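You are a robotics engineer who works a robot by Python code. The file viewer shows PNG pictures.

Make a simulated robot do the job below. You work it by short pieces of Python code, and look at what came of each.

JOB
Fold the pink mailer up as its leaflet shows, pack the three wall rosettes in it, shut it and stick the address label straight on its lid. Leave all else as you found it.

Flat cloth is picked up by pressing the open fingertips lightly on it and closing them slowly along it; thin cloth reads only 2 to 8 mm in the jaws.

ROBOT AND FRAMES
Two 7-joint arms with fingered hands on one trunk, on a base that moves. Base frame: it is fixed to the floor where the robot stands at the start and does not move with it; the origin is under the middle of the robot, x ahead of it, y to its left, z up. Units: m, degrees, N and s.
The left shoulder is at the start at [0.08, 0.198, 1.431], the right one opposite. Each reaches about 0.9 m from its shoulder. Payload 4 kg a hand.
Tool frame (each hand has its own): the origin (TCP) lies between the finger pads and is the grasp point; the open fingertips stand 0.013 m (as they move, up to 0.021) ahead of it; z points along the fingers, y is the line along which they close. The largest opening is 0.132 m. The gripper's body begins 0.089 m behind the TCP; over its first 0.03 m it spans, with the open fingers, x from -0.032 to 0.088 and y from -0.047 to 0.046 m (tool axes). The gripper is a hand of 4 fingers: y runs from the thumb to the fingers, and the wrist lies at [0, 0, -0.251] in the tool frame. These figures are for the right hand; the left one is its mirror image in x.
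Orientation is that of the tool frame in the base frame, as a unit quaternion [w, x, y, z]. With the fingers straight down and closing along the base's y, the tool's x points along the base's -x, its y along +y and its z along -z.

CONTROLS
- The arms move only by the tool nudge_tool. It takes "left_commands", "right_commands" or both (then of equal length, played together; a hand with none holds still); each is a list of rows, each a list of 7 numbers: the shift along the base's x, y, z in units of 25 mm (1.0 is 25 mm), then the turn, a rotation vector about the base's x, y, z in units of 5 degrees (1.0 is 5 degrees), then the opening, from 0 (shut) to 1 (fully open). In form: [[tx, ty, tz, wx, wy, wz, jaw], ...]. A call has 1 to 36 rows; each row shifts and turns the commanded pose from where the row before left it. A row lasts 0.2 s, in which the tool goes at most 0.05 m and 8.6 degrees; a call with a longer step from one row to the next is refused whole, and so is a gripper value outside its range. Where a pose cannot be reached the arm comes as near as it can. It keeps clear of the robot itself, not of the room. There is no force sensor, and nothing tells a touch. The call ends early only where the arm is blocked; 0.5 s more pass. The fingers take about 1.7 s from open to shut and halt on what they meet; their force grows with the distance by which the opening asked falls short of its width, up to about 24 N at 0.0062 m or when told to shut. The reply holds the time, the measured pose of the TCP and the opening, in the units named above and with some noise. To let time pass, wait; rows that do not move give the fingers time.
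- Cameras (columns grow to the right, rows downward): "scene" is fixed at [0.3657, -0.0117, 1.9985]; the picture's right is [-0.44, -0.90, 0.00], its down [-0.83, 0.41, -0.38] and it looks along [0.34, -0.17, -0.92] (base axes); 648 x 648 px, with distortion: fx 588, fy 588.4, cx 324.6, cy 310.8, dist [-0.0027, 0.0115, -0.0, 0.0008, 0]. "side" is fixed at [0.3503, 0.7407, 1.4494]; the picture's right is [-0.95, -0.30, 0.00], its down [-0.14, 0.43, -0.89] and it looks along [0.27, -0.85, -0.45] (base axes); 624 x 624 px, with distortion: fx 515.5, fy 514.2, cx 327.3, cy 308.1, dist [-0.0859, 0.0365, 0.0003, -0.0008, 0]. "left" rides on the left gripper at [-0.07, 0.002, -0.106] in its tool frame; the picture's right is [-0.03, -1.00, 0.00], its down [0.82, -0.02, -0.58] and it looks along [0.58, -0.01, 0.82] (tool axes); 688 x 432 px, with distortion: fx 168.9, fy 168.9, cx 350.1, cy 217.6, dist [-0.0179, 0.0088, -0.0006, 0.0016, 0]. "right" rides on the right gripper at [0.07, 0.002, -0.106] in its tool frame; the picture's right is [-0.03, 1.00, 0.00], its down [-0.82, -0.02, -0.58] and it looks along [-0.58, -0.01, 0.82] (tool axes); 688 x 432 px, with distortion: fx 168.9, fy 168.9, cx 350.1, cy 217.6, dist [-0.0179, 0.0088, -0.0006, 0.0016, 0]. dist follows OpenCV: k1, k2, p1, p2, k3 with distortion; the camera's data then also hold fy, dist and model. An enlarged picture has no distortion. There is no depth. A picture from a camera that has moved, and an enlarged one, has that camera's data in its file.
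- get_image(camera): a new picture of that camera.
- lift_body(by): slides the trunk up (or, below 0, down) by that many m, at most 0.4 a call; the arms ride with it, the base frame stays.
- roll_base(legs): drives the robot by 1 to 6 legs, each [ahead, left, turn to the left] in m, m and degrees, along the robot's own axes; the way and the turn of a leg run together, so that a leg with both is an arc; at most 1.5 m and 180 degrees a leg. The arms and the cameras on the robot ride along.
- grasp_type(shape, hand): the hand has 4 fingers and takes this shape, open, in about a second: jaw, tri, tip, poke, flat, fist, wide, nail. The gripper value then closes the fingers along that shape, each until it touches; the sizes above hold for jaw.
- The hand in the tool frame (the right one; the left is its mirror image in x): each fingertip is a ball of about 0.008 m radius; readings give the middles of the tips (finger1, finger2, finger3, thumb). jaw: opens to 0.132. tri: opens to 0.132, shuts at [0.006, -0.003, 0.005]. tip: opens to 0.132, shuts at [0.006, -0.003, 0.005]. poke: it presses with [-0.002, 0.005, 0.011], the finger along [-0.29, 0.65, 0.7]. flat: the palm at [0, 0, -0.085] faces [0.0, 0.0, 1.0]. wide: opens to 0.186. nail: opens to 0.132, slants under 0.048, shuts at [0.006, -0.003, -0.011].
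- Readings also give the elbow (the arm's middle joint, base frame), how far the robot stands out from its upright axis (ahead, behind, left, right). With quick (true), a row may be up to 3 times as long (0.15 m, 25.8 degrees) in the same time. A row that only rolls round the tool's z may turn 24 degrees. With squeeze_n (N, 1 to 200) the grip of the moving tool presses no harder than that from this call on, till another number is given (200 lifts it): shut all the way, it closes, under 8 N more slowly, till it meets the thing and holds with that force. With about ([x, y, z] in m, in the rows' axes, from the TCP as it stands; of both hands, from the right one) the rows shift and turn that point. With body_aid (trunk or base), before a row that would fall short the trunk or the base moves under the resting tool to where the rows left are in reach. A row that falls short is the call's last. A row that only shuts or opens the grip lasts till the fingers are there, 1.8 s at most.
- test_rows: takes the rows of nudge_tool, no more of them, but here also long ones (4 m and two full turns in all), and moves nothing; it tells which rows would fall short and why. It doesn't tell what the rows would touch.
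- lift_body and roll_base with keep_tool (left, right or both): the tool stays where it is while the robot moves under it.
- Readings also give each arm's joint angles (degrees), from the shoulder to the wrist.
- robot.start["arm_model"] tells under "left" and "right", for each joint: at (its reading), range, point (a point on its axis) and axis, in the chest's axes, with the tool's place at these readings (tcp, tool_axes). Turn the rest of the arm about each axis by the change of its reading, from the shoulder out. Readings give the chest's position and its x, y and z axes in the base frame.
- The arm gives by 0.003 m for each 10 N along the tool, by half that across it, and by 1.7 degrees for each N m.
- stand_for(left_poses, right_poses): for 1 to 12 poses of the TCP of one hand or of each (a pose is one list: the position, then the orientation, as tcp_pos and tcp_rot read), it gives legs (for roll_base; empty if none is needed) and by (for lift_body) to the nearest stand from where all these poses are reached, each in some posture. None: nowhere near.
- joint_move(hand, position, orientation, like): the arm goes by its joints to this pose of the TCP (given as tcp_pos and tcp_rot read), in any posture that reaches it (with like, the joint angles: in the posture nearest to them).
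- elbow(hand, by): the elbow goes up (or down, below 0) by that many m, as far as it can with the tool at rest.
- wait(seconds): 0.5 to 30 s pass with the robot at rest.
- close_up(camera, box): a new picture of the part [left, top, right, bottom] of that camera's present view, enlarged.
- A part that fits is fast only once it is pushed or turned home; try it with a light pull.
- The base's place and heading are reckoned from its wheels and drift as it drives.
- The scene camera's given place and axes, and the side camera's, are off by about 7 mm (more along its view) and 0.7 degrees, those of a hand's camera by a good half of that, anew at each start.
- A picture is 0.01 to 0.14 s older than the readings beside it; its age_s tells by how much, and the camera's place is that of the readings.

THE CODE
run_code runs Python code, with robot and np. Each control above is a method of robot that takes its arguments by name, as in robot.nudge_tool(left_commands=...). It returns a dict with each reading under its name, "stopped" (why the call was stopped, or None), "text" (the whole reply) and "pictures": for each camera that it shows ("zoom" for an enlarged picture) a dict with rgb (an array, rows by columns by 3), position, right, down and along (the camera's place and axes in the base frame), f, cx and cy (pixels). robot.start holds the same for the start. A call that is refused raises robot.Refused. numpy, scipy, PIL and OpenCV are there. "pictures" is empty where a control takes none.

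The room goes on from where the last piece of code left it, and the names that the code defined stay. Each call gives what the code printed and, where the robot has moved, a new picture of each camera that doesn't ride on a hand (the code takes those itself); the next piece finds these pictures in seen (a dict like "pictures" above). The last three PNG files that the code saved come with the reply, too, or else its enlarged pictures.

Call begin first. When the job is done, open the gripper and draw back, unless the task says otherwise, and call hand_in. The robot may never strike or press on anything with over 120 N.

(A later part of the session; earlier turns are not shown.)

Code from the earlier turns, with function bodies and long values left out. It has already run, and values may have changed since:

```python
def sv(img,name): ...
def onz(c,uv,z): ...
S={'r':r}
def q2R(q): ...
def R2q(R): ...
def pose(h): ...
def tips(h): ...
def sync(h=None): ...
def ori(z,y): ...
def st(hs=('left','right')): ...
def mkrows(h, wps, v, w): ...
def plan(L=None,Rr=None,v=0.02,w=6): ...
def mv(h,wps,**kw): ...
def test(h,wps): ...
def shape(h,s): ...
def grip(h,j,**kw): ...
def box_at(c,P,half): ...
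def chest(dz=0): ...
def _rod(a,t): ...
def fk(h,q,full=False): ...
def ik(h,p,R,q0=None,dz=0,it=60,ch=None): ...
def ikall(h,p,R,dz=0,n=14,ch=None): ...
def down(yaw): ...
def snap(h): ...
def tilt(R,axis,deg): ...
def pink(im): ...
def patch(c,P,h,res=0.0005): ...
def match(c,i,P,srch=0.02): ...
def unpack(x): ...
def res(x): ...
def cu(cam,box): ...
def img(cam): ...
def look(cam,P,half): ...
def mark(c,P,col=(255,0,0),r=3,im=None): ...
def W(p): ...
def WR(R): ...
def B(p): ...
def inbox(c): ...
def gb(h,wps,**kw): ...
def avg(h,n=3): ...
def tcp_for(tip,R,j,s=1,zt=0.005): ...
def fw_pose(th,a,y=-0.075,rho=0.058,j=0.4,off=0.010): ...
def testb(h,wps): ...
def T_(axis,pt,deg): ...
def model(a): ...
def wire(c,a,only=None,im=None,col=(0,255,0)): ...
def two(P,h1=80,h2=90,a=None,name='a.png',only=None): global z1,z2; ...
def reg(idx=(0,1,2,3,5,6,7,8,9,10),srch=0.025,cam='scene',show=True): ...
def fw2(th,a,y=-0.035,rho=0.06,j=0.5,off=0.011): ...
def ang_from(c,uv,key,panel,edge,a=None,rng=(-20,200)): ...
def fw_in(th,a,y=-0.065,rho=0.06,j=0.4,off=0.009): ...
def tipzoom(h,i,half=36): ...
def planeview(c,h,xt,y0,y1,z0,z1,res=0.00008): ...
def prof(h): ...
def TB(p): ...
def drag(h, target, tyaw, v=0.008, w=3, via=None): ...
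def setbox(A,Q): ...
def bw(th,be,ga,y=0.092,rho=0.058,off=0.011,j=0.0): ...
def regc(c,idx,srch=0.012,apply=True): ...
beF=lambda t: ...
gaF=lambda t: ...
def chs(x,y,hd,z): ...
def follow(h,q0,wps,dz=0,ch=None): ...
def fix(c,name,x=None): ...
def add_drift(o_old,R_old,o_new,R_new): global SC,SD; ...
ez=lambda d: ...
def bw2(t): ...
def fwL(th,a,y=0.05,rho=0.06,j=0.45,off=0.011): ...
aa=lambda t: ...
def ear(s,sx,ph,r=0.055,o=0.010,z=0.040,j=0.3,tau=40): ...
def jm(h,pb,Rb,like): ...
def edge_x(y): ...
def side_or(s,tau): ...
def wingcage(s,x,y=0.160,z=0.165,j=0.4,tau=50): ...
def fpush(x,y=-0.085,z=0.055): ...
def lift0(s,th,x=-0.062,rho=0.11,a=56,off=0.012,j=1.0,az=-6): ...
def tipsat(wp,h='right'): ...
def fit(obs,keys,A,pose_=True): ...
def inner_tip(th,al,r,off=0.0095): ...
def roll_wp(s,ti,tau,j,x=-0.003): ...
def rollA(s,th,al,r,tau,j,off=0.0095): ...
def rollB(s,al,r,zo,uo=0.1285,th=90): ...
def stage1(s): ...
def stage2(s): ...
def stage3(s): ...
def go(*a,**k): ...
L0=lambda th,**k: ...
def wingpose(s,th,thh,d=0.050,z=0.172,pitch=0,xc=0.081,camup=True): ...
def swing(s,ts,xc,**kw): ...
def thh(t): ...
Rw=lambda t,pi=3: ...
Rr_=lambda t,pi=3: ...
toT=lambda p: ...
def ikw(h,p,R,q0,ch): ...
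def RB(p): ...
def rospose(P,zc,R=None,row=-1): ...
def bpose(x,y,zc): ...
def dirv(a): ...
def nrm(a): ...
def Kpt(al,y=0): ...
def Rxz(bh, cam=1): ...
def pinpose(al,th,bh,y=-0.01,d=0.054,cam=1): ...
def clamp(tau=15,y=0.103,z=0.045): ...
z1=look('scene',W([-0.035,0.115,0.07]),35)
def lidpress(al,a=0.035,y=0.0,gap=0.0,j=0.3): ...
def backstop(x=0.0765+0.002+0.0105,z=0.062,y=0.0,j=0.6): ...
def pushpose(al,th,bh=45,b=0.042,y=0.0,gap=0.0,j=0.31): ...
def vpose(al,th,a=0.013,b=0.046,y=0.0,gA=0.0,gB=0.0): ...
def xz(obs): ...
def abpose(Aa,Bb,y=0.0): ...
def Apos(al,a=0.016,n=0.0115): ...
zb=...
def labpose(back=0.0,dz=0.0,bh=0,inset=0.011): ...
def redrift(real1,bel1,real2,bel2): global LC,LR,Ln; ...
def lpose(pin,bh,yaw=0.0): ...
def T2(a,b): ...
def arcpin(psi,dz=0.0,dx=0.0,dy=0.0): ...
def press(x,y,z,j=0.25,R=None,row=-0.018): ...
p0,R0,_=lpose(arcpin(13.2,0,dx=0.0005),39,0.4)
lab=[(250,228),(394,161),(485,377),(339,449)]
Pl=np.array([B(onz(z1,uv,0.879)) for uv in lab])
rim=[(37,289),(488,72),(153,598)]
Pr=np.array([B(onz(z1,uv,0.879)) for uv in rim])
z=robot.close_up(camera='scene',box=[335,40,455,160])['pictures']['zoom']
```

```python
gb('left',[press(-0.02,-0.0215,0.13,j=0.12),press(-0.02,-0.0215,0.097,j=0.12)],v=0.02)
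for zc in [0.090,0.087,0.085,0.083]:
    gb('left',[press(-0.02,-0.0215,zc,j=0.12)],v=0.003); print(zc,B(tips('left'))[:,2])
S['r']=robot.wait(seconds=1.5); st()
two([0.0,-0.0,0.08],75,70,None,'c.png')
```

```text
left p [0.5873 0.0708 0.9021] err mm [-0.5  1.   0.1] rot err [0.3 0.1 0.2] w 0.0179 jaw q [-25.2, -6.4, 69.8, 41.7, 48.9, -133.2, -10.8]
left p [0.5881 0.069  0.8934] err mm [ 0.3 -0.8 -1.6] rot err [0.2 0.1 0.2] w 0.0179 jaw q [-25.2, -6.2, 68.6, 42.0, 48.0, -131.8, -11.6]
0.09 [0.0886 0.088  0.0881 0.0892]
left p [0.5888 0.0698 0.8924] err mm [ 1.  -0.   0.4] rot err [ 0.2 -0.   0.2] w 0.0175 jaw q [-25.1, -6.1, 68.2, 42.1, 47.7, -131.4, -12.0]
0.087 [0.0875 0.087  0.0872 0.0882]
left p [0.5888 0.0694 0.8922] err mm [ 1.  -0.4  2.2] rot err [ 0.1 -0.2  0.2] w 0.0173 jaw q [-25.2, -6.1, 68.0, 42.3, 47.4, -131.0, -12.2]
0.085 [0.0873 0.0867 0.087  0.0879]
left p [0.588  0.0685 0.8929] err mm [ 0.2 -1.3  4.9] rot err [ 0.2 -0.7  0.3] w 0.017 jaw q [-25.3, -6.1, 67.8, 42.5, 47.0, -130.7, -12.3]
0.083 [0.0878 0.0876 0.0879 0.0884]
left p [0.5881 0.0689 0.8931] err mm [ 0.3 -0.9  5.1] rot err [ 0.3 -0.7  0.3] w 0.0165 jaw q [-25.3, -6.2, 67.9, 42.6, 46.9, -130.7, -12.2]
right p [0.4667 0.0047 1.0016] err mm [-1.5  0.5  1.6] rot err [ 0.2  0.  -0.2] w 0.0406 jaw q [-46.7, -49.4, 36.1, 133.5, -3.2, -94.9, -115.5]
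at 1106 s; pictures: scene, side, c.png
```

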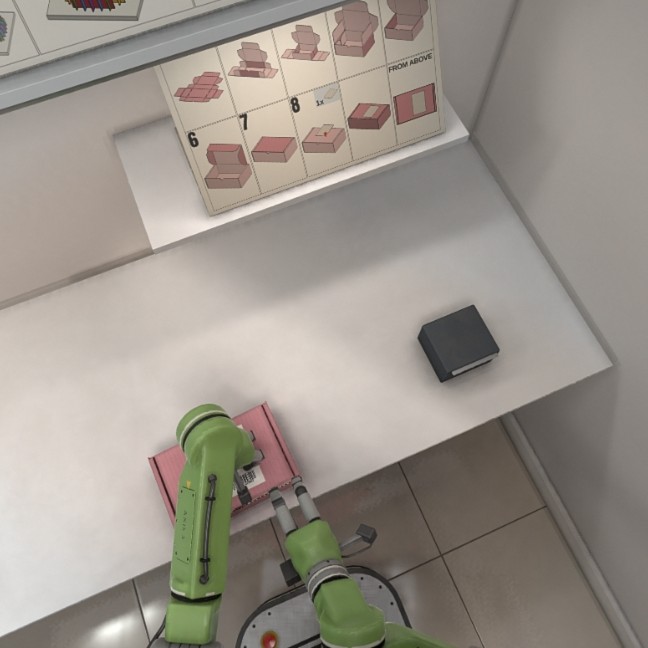

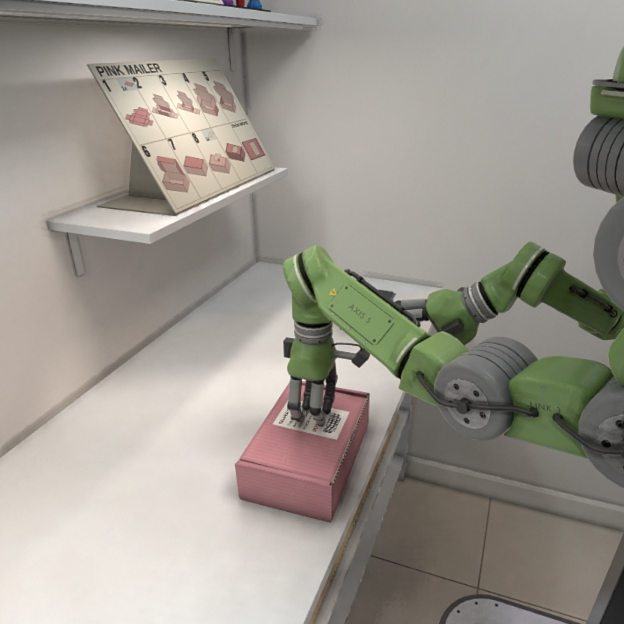

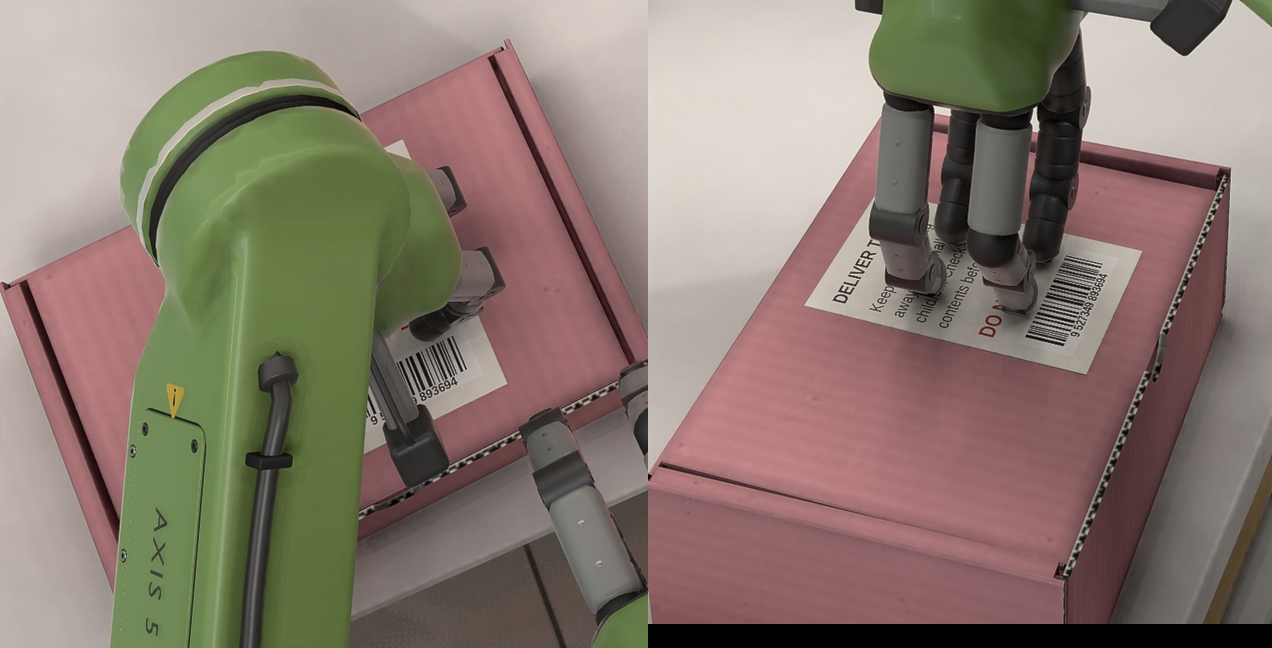

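```python
def dab(x,j,zc,hold=1.0,y=-0.0215):
    gb('left',[press(x,y,0.098,j=j)],v=0.008,quiet=True)
    grip('left',j,quiet=True)
    gb('left',[press(x,y,zc+0.006,j=j),press(x,y,zc,j=j)],v=0.003)
    S['r']=robot.wait(seconds=hold); print(B(tips('left')).round(4).tolist())
    gb('left',[press(x,y,0.098,j=j)],v=0.005,quiet=True)
gb('left',[press(-0.02,-0.0215,0.098,j=0.12)],v=0.005)
dab(0.010,0.28,0.0842)
dab(-0.048,0.28,0.0822)
dab(-0.019,0.30,0.083)
dab(0.008,0.03,0.0842)
dab(-0.047,0.03,0.0822)
gb('left',[press(-0.03,-0.0215,0.13),press(0.03,0.16,0.16)],v=0.02)
two([0.0,-0.0,0.08],85,80,None,'c.png')
```

```text
left p [0.5883 0.0689 0.9017] err mm [ 0.5 -0.9 -1.3] rot err [ 0.1 -0.   0.2] w 0.0171 jaw q [-25.2, -6.2, 69.9, 41.3, 48.7, -132.9, -10.9]
left p [0.6184 0.0693 0.8936] err mm [0.6 0.2 4.4] rot err [-0.  -0.3  0.2] w 0.0382 jaw q [-23.4, 2.0, 62.8, 38.1, 45.8, -128.5, -15.6]
[[0.0101, -0.0482, 0.0884], [0.0471, -0.0471, 0.0887], [0.0468, 0.005, 0.0891], [0.0099, 0.0052, 0.0885]]
left p [0.5619 0.0705 0.8907] err mm [2.1 0.  3.5] rot err [ 0.2 -0.7  0.2] w 0.038 jaw q [-27.1, -13.5, 72.9, 45.8, 48.1, -132.5, -9.4]
[[-0.0463, -0.0489, 0.0854], [-0.0099, -0.0482, 0.0859], [-0.0098, 0.0046, 0.0861], [-0.0465, 0.0045, 0.0854]]
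left p [0.5891 0.0693 0.8923] err mm [ 0.3 -0.5  4.3] rot err [ 0.2 -0.5  0.3] w 0.0404 jaw q [-25.1, -6.0, 68.8, 41.5, 47.2, -130.8, -12.5]
[[-0.0184, -0.0502, 0.0873], [0.0182, -0.0488, 0.0872], [0.0171, 0.0048, 0.0875], [-0.02, 0.0058, 0.0866]]
left p [0.6166 0.0689 0.8928] err mm [ 0.8 -0.2  3.6] rot err [ 0.1 -0.6  0.2] w 0.0043 jaw q [-23.6, 1.0, 64.5, 37.7, 46.0, -129.0, -15.1]
[[0.009, -0.0315, 0.0875], [0.0438, -0.0309, 0.0878], [0.0452, -0.0118, 0.0878], [0.0077, -0.0114, 0.0886]]
left p [0.5621 0.0693 0.8911] err mm [ 1.3 -1.2  3.9] rot err [-0.  -0.7  0.2] w 0.0055 jaw q [-27.0, -13.7, 74.0, 45.0, 48.3, -132.4, -9.5]
[[-0.0474, -0.0313, 0.0859], [-0.0112, -0.0298, 0.0854], [-0.012, -0.0121, 0.0863], [-0.0487, -0.0112, 0.0869]]
left p [0.6419 0.2495 0.9649] err mm [-0.2 -0.6 -0.1] rot err [0.3 0.1 0.3] w 0.0323 jaw q [-0.9, -8.5, 81.5, 38.6, 58.1, -145.6, -25.9]
at 1137 s; pictures: scene, side, c.png
```

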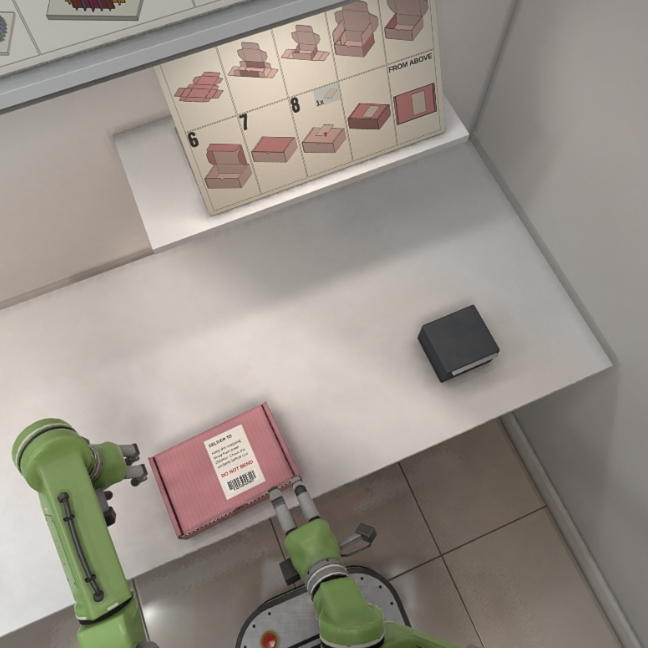

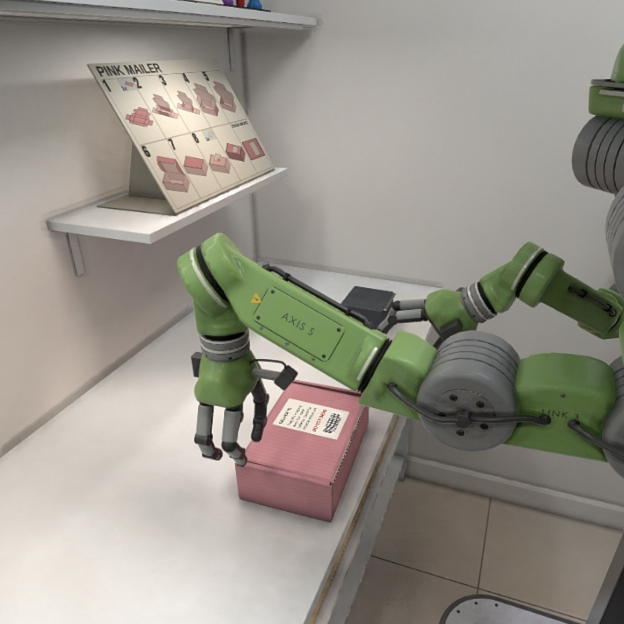

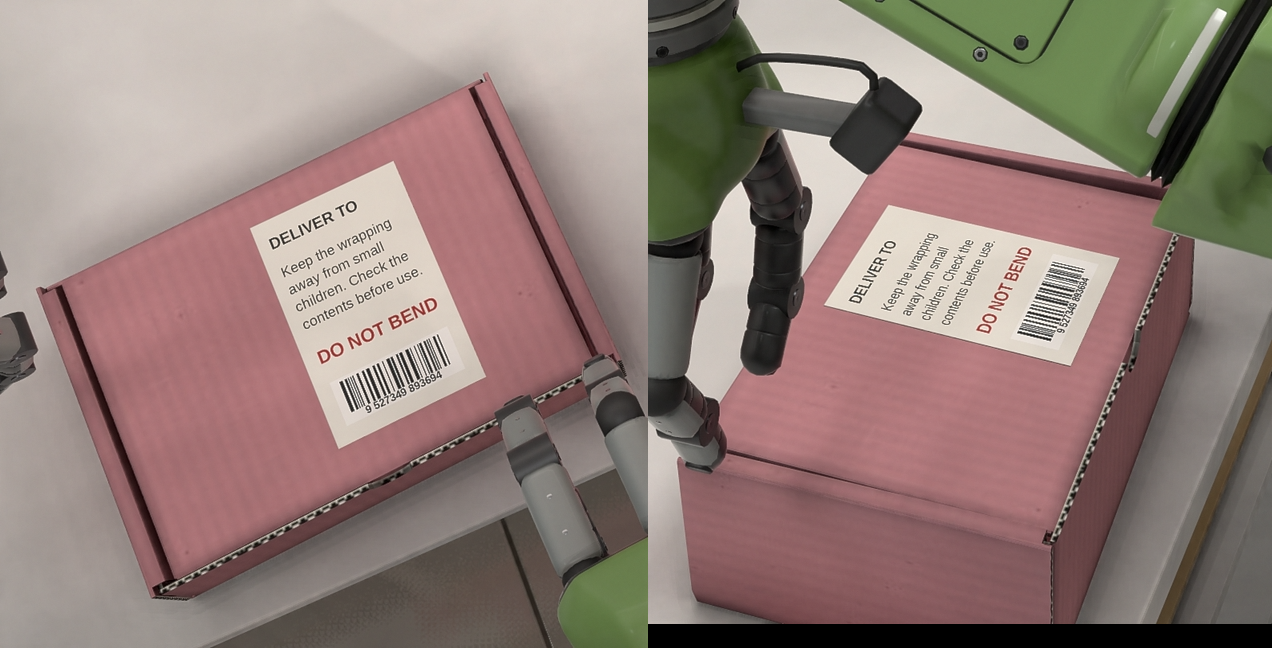

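```python
zref=z1['rgb'].copy()
gb('left',[press(-0.017,0.016,0.14,j=0.32),press(-0.017,0.016,0.098,j=0.32)],v=0.02)
gb('left',[press(-0.017,0.016,0.0852,j=0.32)],v=0.003)
print(B(tips('left')).round(4).tolist())
for j in [0.29,0.26,0.23]:
    grip('left',j)
print(B(tips('left')).round(4).tolist())
gb('left',[press(-0.017,0.016,0.10,j=0.23)],v=0.005)
gb('left',[press(-0.017,0.016,0.14),press(0.03,0.16,0.16)],v=0.02)
two([0.0,-0.0,0.08],85,80,None,'c.png')
import cv2
def lab_c(rgb):
    g=rgb.astype(float); m=((g[...,1]>165)&(g[...,0]-g[...,1]<25)).astype(np.uint8)
    mask=np.zeros_like(m); cv2.fillPoly(mask,[np.array([(225,215),(405,135),(505,385),(330,470)])],1)
    cs,_=cv2.findContours(m*mask,cv2.RETR_EXTERNAL,cv2.CHAIN_APPROX_NONE); c=max(cs,key=cv2.contourArea); M=cv2.moments(c)
    return M['m10']/M['m00'],M['m01']/M['m00'],M['m00']
print(lab_c(zref),lab_c(z1['rgb']))
```

```text
left p [0.5918 0.1062 0.9026] err mm [ 0.1 -1.  -0.4] rot err [0.3 0.1 0.3] w 0.0411 jaw q [-20.8, -11.3, 75.7, 40.6, 48.7, -132.9, -15.3]
left p [0.5913 0.1086 0.8936] err mm [-0.4  1.4  3.4] rot err [-0.1 -0.5  0.2] w 0.0415 jaw q [-20.7, -11.9, 74.2, 41.9, 47.3, -130.6, -17.0]
[[-0.0171, -0.0121, 0.0884], [0.0183, -0.0113, 0.0891], [0.0185, 0.0465, 0.0888], [-0.018, 0.0463, 0.0873]]
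left p [0.5914 0.1065 0.8912] err mm [-0.3 -0.7  1. ] rot err [-0.  -0.3  0.2] w 0.0353 jaw q [-20.7, -11.8, 74.0, 41.8, 47.2, -130.6, -16.9]
left p [0.5916 0.1067 0.8913] err mm [-0.1 -0.5  1.1] rot err [ 0.1 -0.3  0.2] w 0.0302 jaw q [-20.7, -11.8, 74.0, 41.7, 47.2, -130.6, -16.9]
left p [0.591  0.1073 0.8926] err mm [-0.7  0.1  2.4] rot err [-0.  -0.5  0.3] w 0.0323 jaw q [-20.7, -11.8, 74.2, 41.8, 47.2, -130.7, -16.9]
[[-0.0173, -0.0077, 0.0877], [0.0182, -0.0067, 0.0875], [0.019, 0.0405, 0.0888], [-0.0186, 0.0393, 0.0874]]
left p [0.5898 0.1064 0.903 ] err mm [-1.9 -0.8 -2. ] rot err [ 0.2 -0.   0.2] w 0.0314 jaw q [-20.8, -11.9, 76.3, 40.6, 48.8, -133.0, -15.3]
left p [0.6424 0.2507 0.9633] err mm [ 0.3  0.6 -1.7] rot err [0.2 0.1 0.2] w 0.033 jaw q [-0.8, -8.4, 83.4, 35.9, 56.9, -144.0, -27.2]
(366.5891247274507, 303.9538913362702, 37455.0) (366.60236845970013, 303.971246489811, 37450.5)
at 1147 s; pictures: scene, side, c.png
```

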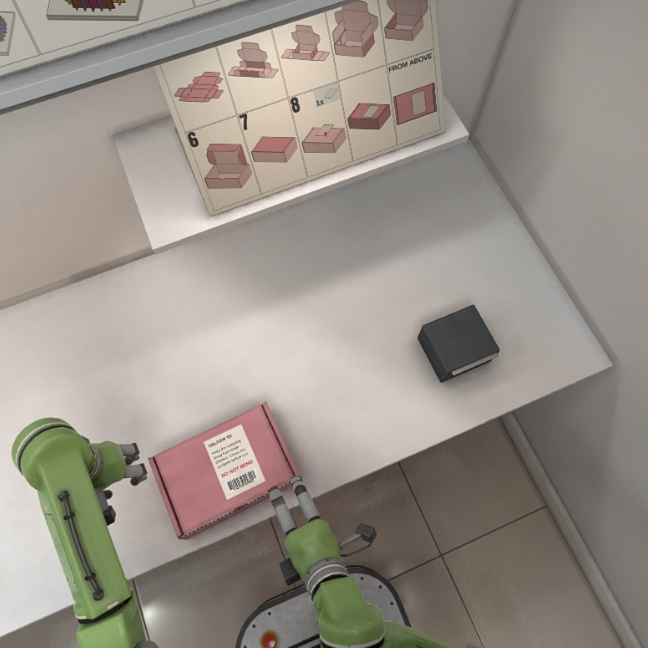

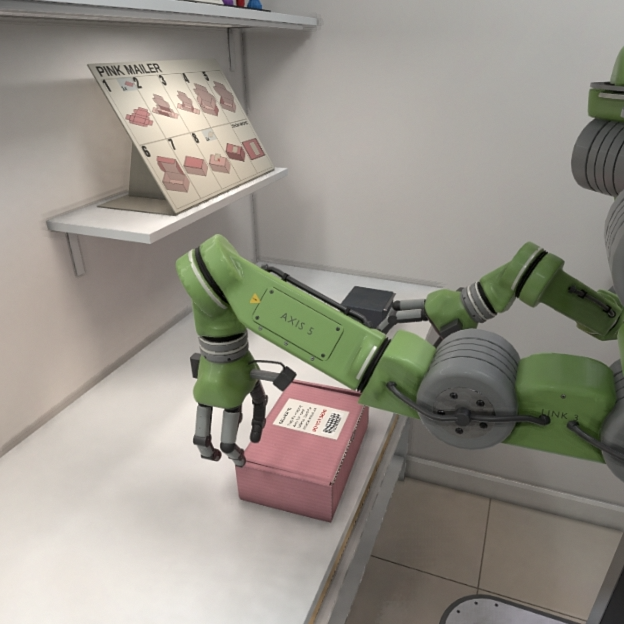

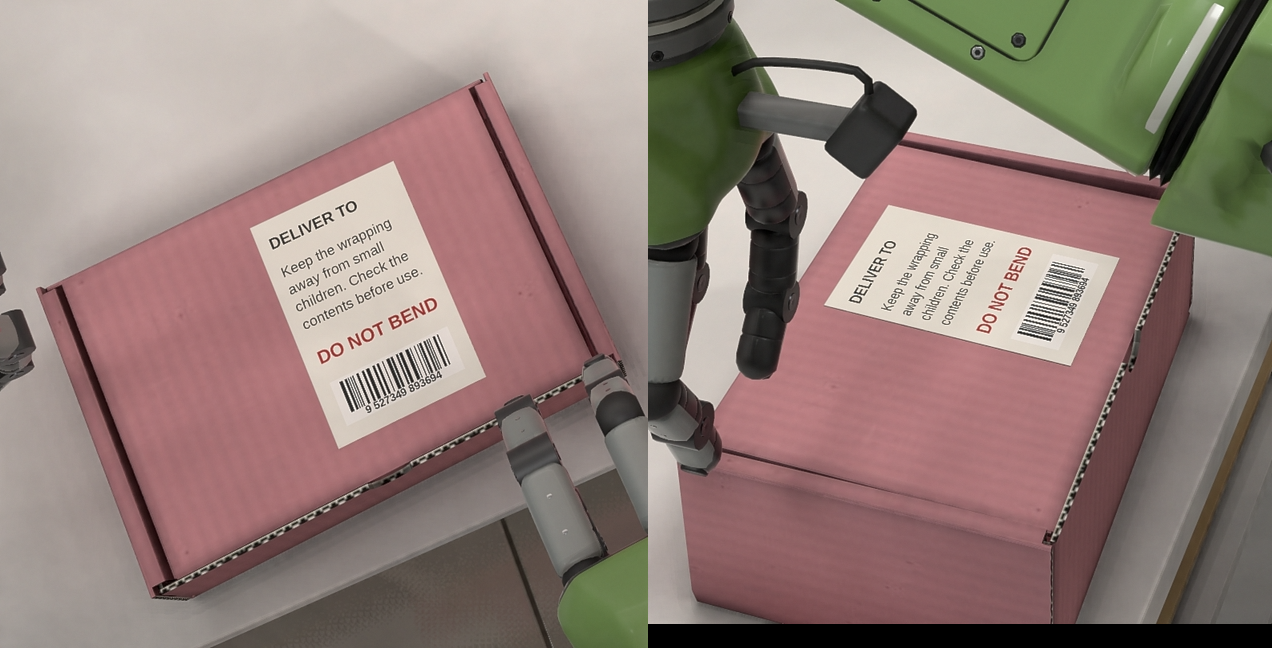

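```python
gb('left',[press(-0.02,0.32,0.20)],v=0.02)
grip('left',1.0)
gb('right',[([-0.12,-0.22,0.23],None,0.3)],v=0.02)
grip('right',1.0)
S['r']=robot.wait(seconds=10); st()
two([0.0,-0.0,0.06],85,85,None,'c.png')
print(lab_c(look('scene',W([0,0,0.08]),85)['rgb']))
s0=robot.start['pictures']
a=robot.get_image(camera='scene')['pictures']['scene']['rgb']; b=robot.get_image(camera='side')['pictures']['side']['rgb']
sv(np.hstack([s0['scene']['rgb'],a]),'a.png'); sv(np.hstack([s0['side']['rgb'],b]),'b.png')
```

```text
left p [0.5955 0.4133 1.0021] err mm [-0.4  2.1 -2.9] rot err [ 0.1 -0.   0.2] w 0.033 jaw q [21.4, -17.3, 94.0, 40.5, 70.8, -160.4, -35.6]
left p [0.5956 0.4131 1.0021] err mm [-0.3  1.9 -2.9] rot err [ 0.2 -0.   0.2] w 0.1313 jaw q [21.4, -17.3, 94.0, 40.5, 70.7, -160.3, -35.5]
Traceback (most recent call last):
  File "code18", line 3, in gb
    return mv(h,[(None if w[0] is None else W(w[0]),None if w[1] is None else WR(w[1]),w[2] if len(w)>2 else None) for w in wps],**kw)
  File "code8", line 59, in mv
    def mv(h,wps,**kw): return go(**{('L' if h=='left' else 'Rr'):wps},**kw)
                               ~~^^^^^^^^^^^^^^^^^^^^^^^^^^^^^^^^^^^^^^^^^^^
  File "code89", line 4, in go
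    try: return _go1(*a,**k)
                ~~~~^^^^^^^^
  File "code57", line 8, in go
    if 'every row' not in t: raise RuntimeError('not moved: '+t)
                             ^^^^^^^^^^^^^^^^^^^^^^^^^^^^^^^^^^^
RuntimeError: not moved: right hand would fall short: row 1 (row 1: the arm would meet the robot's body; short by 0.014 m and 0.0 degrees; no clear posture reaches the last pose from here; it does with the base 0.071 m ahead and 0.071 to the left; it does with the tool turned by [-7.0, -10.0, -8.0] degrees about the base axes; with body_aid the robot looks for a place from which the rows are in reach)
at 1151 s; pictures: scene, side
```

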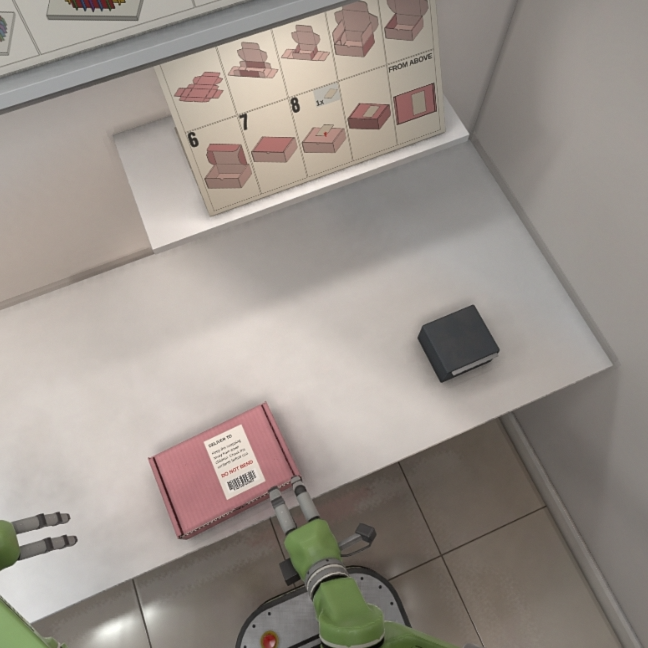

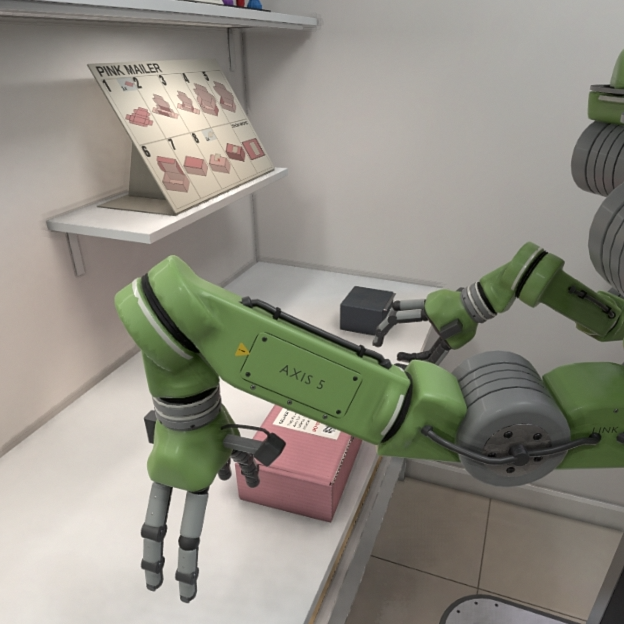

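```python
grip('right',1.0)
S['r']=robot.roll_base(legs=[[-0.10,0,0]]); print(S['r']['stopped']); sync()
S['r']=robot.wait(seconds=10); st()
two([0.0,-0.0,0.08],85,85,None,'c.png')
print(lab_c(z1['rgb']))
s0=robot.start['pictures']
a=robot.get_image(camera='scene')['pictures']['scene']['rgb']; b=robot.get_image(camera='side')['pictures']['side']['rgb']
sv(np.hstack([s0['scene']['rgb'],a]),'a.png'); sv(np.hstack([s0['side']['rgb'],b]),'b.png')
```

```text
right p [0.468  0.0056 0.9994] err mm [-0.2  1.4 -0.6] rot err [ 0.1 -0.  -0.2] w 0.1321 jaw q [-46.7, -50.6, 38.5, 133.1, -2.7, -95.8, -115.5]
None
left p [0.495  0.4226 1.0032] err mm [ 1.8 -0.4 -0.2] rot err [0. 0. 0.] w 0.1314 jaw q [21.3, -17.4, 93.9, 40.6, 70.7, -160.3, -35.6]
right p [0.3668 0.0147 1.    ] err mm [ 2.9  0.1 -0.6] rot err [0. 0. 0.] w 0.1321 jaw q [-46.6, -50.7, 38.4, 133.1, -2.7, -95.6, -115.7]
(366.57915756463007, 303.92263603915103, 37308.5)
at 1165 s; pictures: scene, side, c.png, a.png, b.png
```

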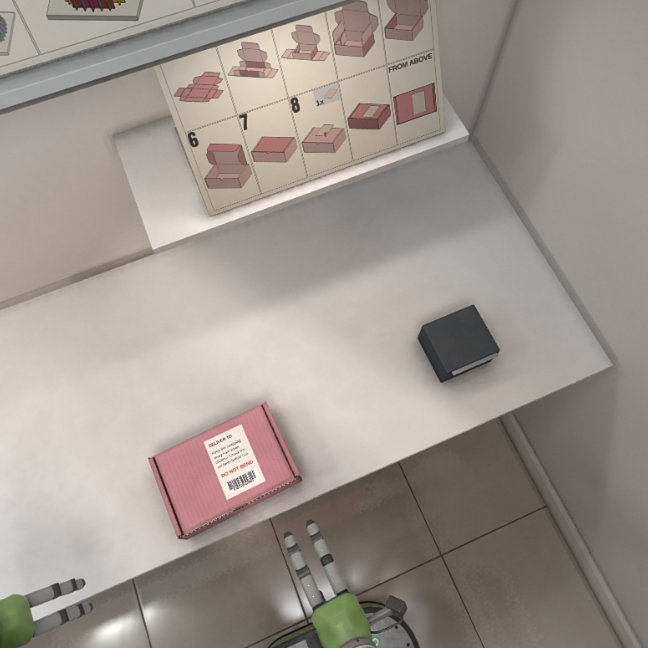

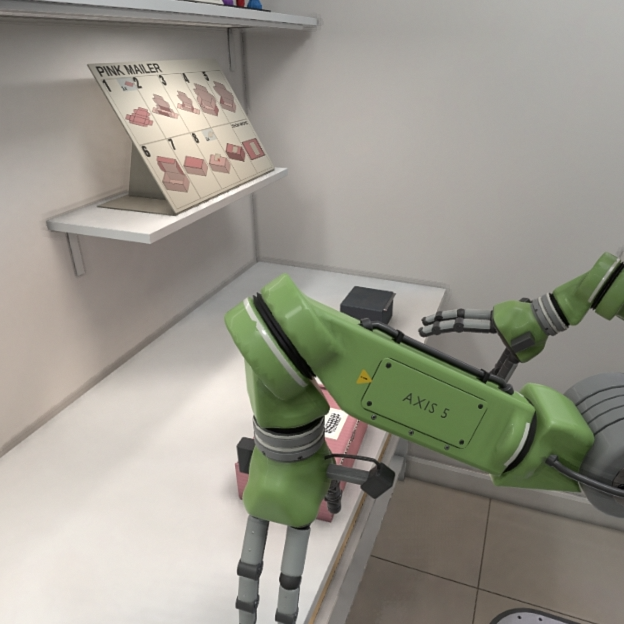

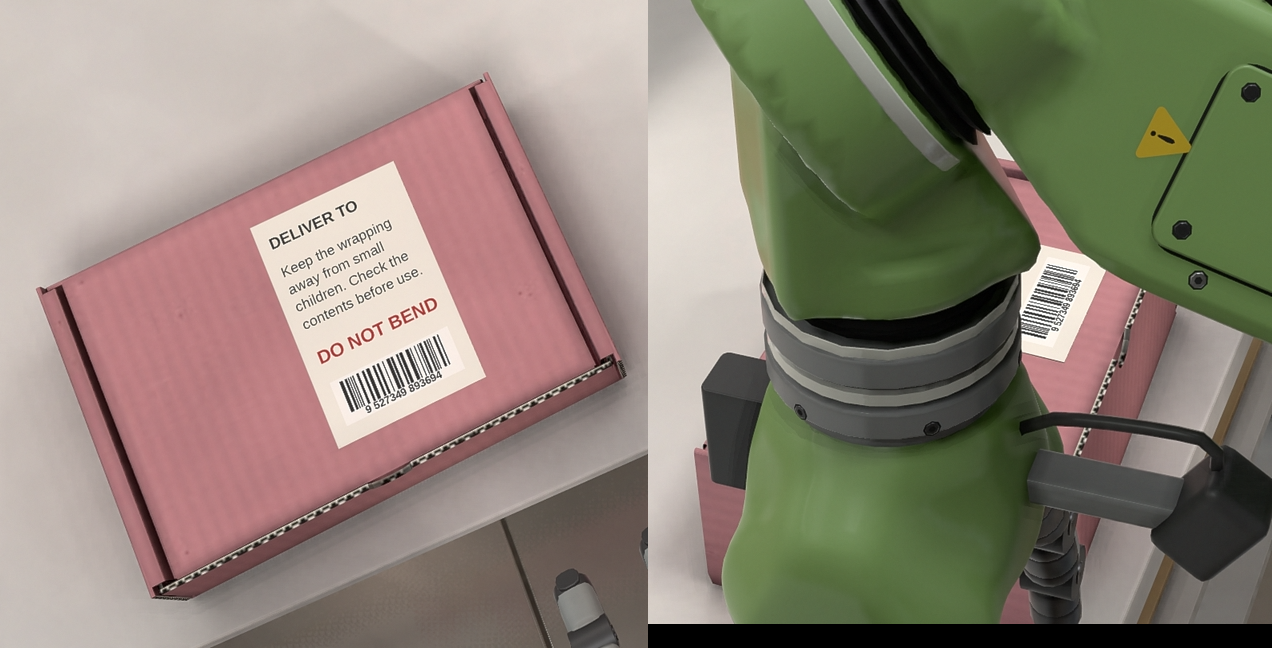

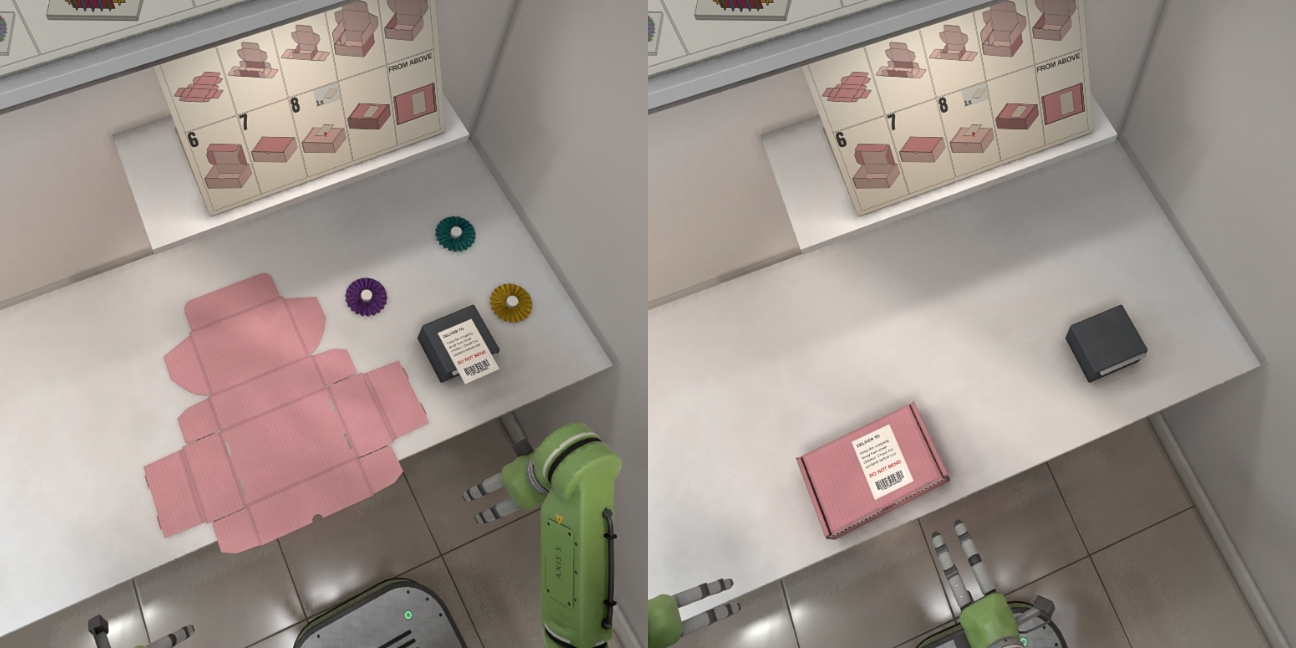

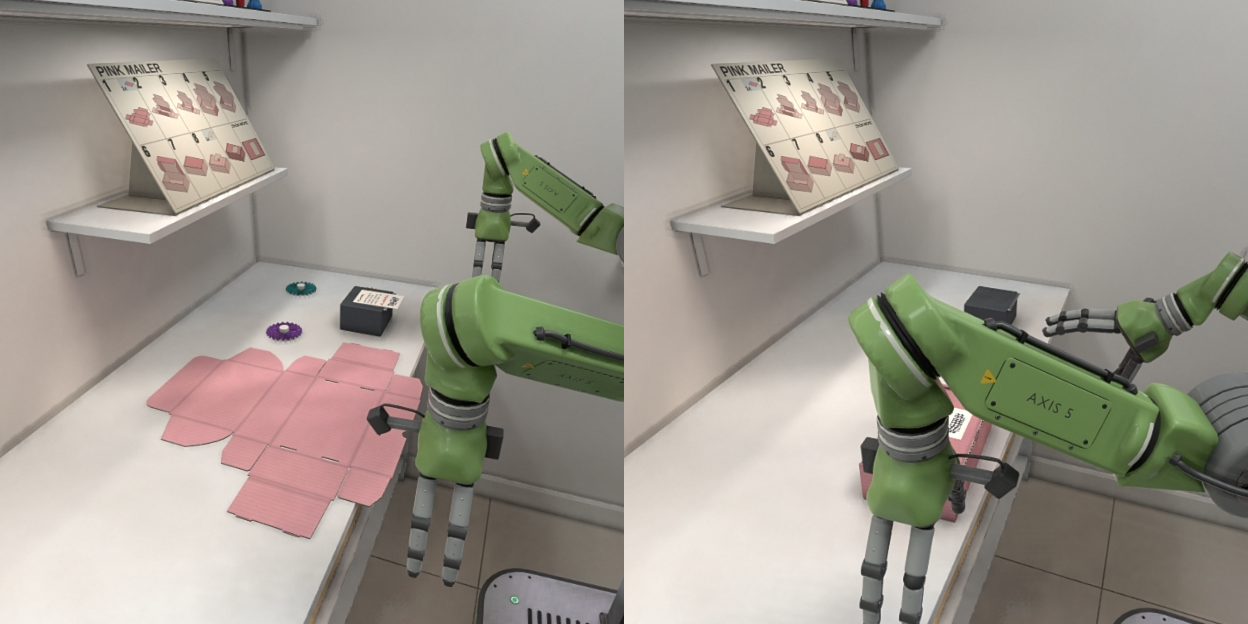

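```python
za=look('right',W([-0.04,0,0.05]),70); zb=look('left',W([0,0.06,0.05]),70)
sv(za['rgb'],'a.png'); sv(zb['rgb'],'b.png')
```

```text
Traceback (most recent call last):
  File "code207", line 1, in <module>
    za=look('right',W([-0.04,0,0.05]),70); zb=look('left',W([0,0.06,0.05]),70)
  File "code17", line 5, in look
    def look(cam,P,half): return cu(cam,box_at(SC if cam=='scene' else SD,P,half))
                                 ~~^^^^^^^^^^^^^^^^^^^^^^^^^^^^^^^^^^^^^^^^^^^^^^^
  File "code17", line 2, in cu
    def cu(cam,box): return fix(robot.close_up(camera=cam,box=[int(b) for b in box])['pictures']['zoom'],cam)
                                ~~~~~~~~~~~~~~^^^^^^^^^^^^^^^^^^^^^^^^^^^^^^^^^^^^^^
Refused: 513 is not a number from 0 to 432
at 1165 s; pictures: none, as the robot has not moved
```

```python
a=robot.get_image(camera='right')['pictures']['right']['rgb']; b=robot.get_image(camera='left')['pictures']['left']['rgb']
sv(np.hstack([a,b]),'a.png')
```

```text
at 1165 s; pictures: a.png
```

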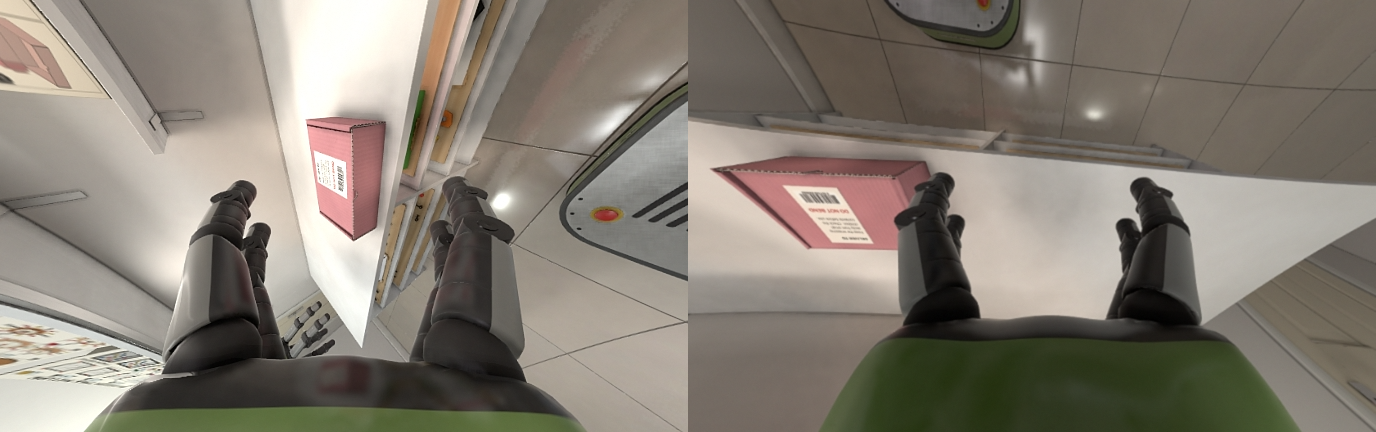

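Request:
hand_in()

```text
Handed in.
```

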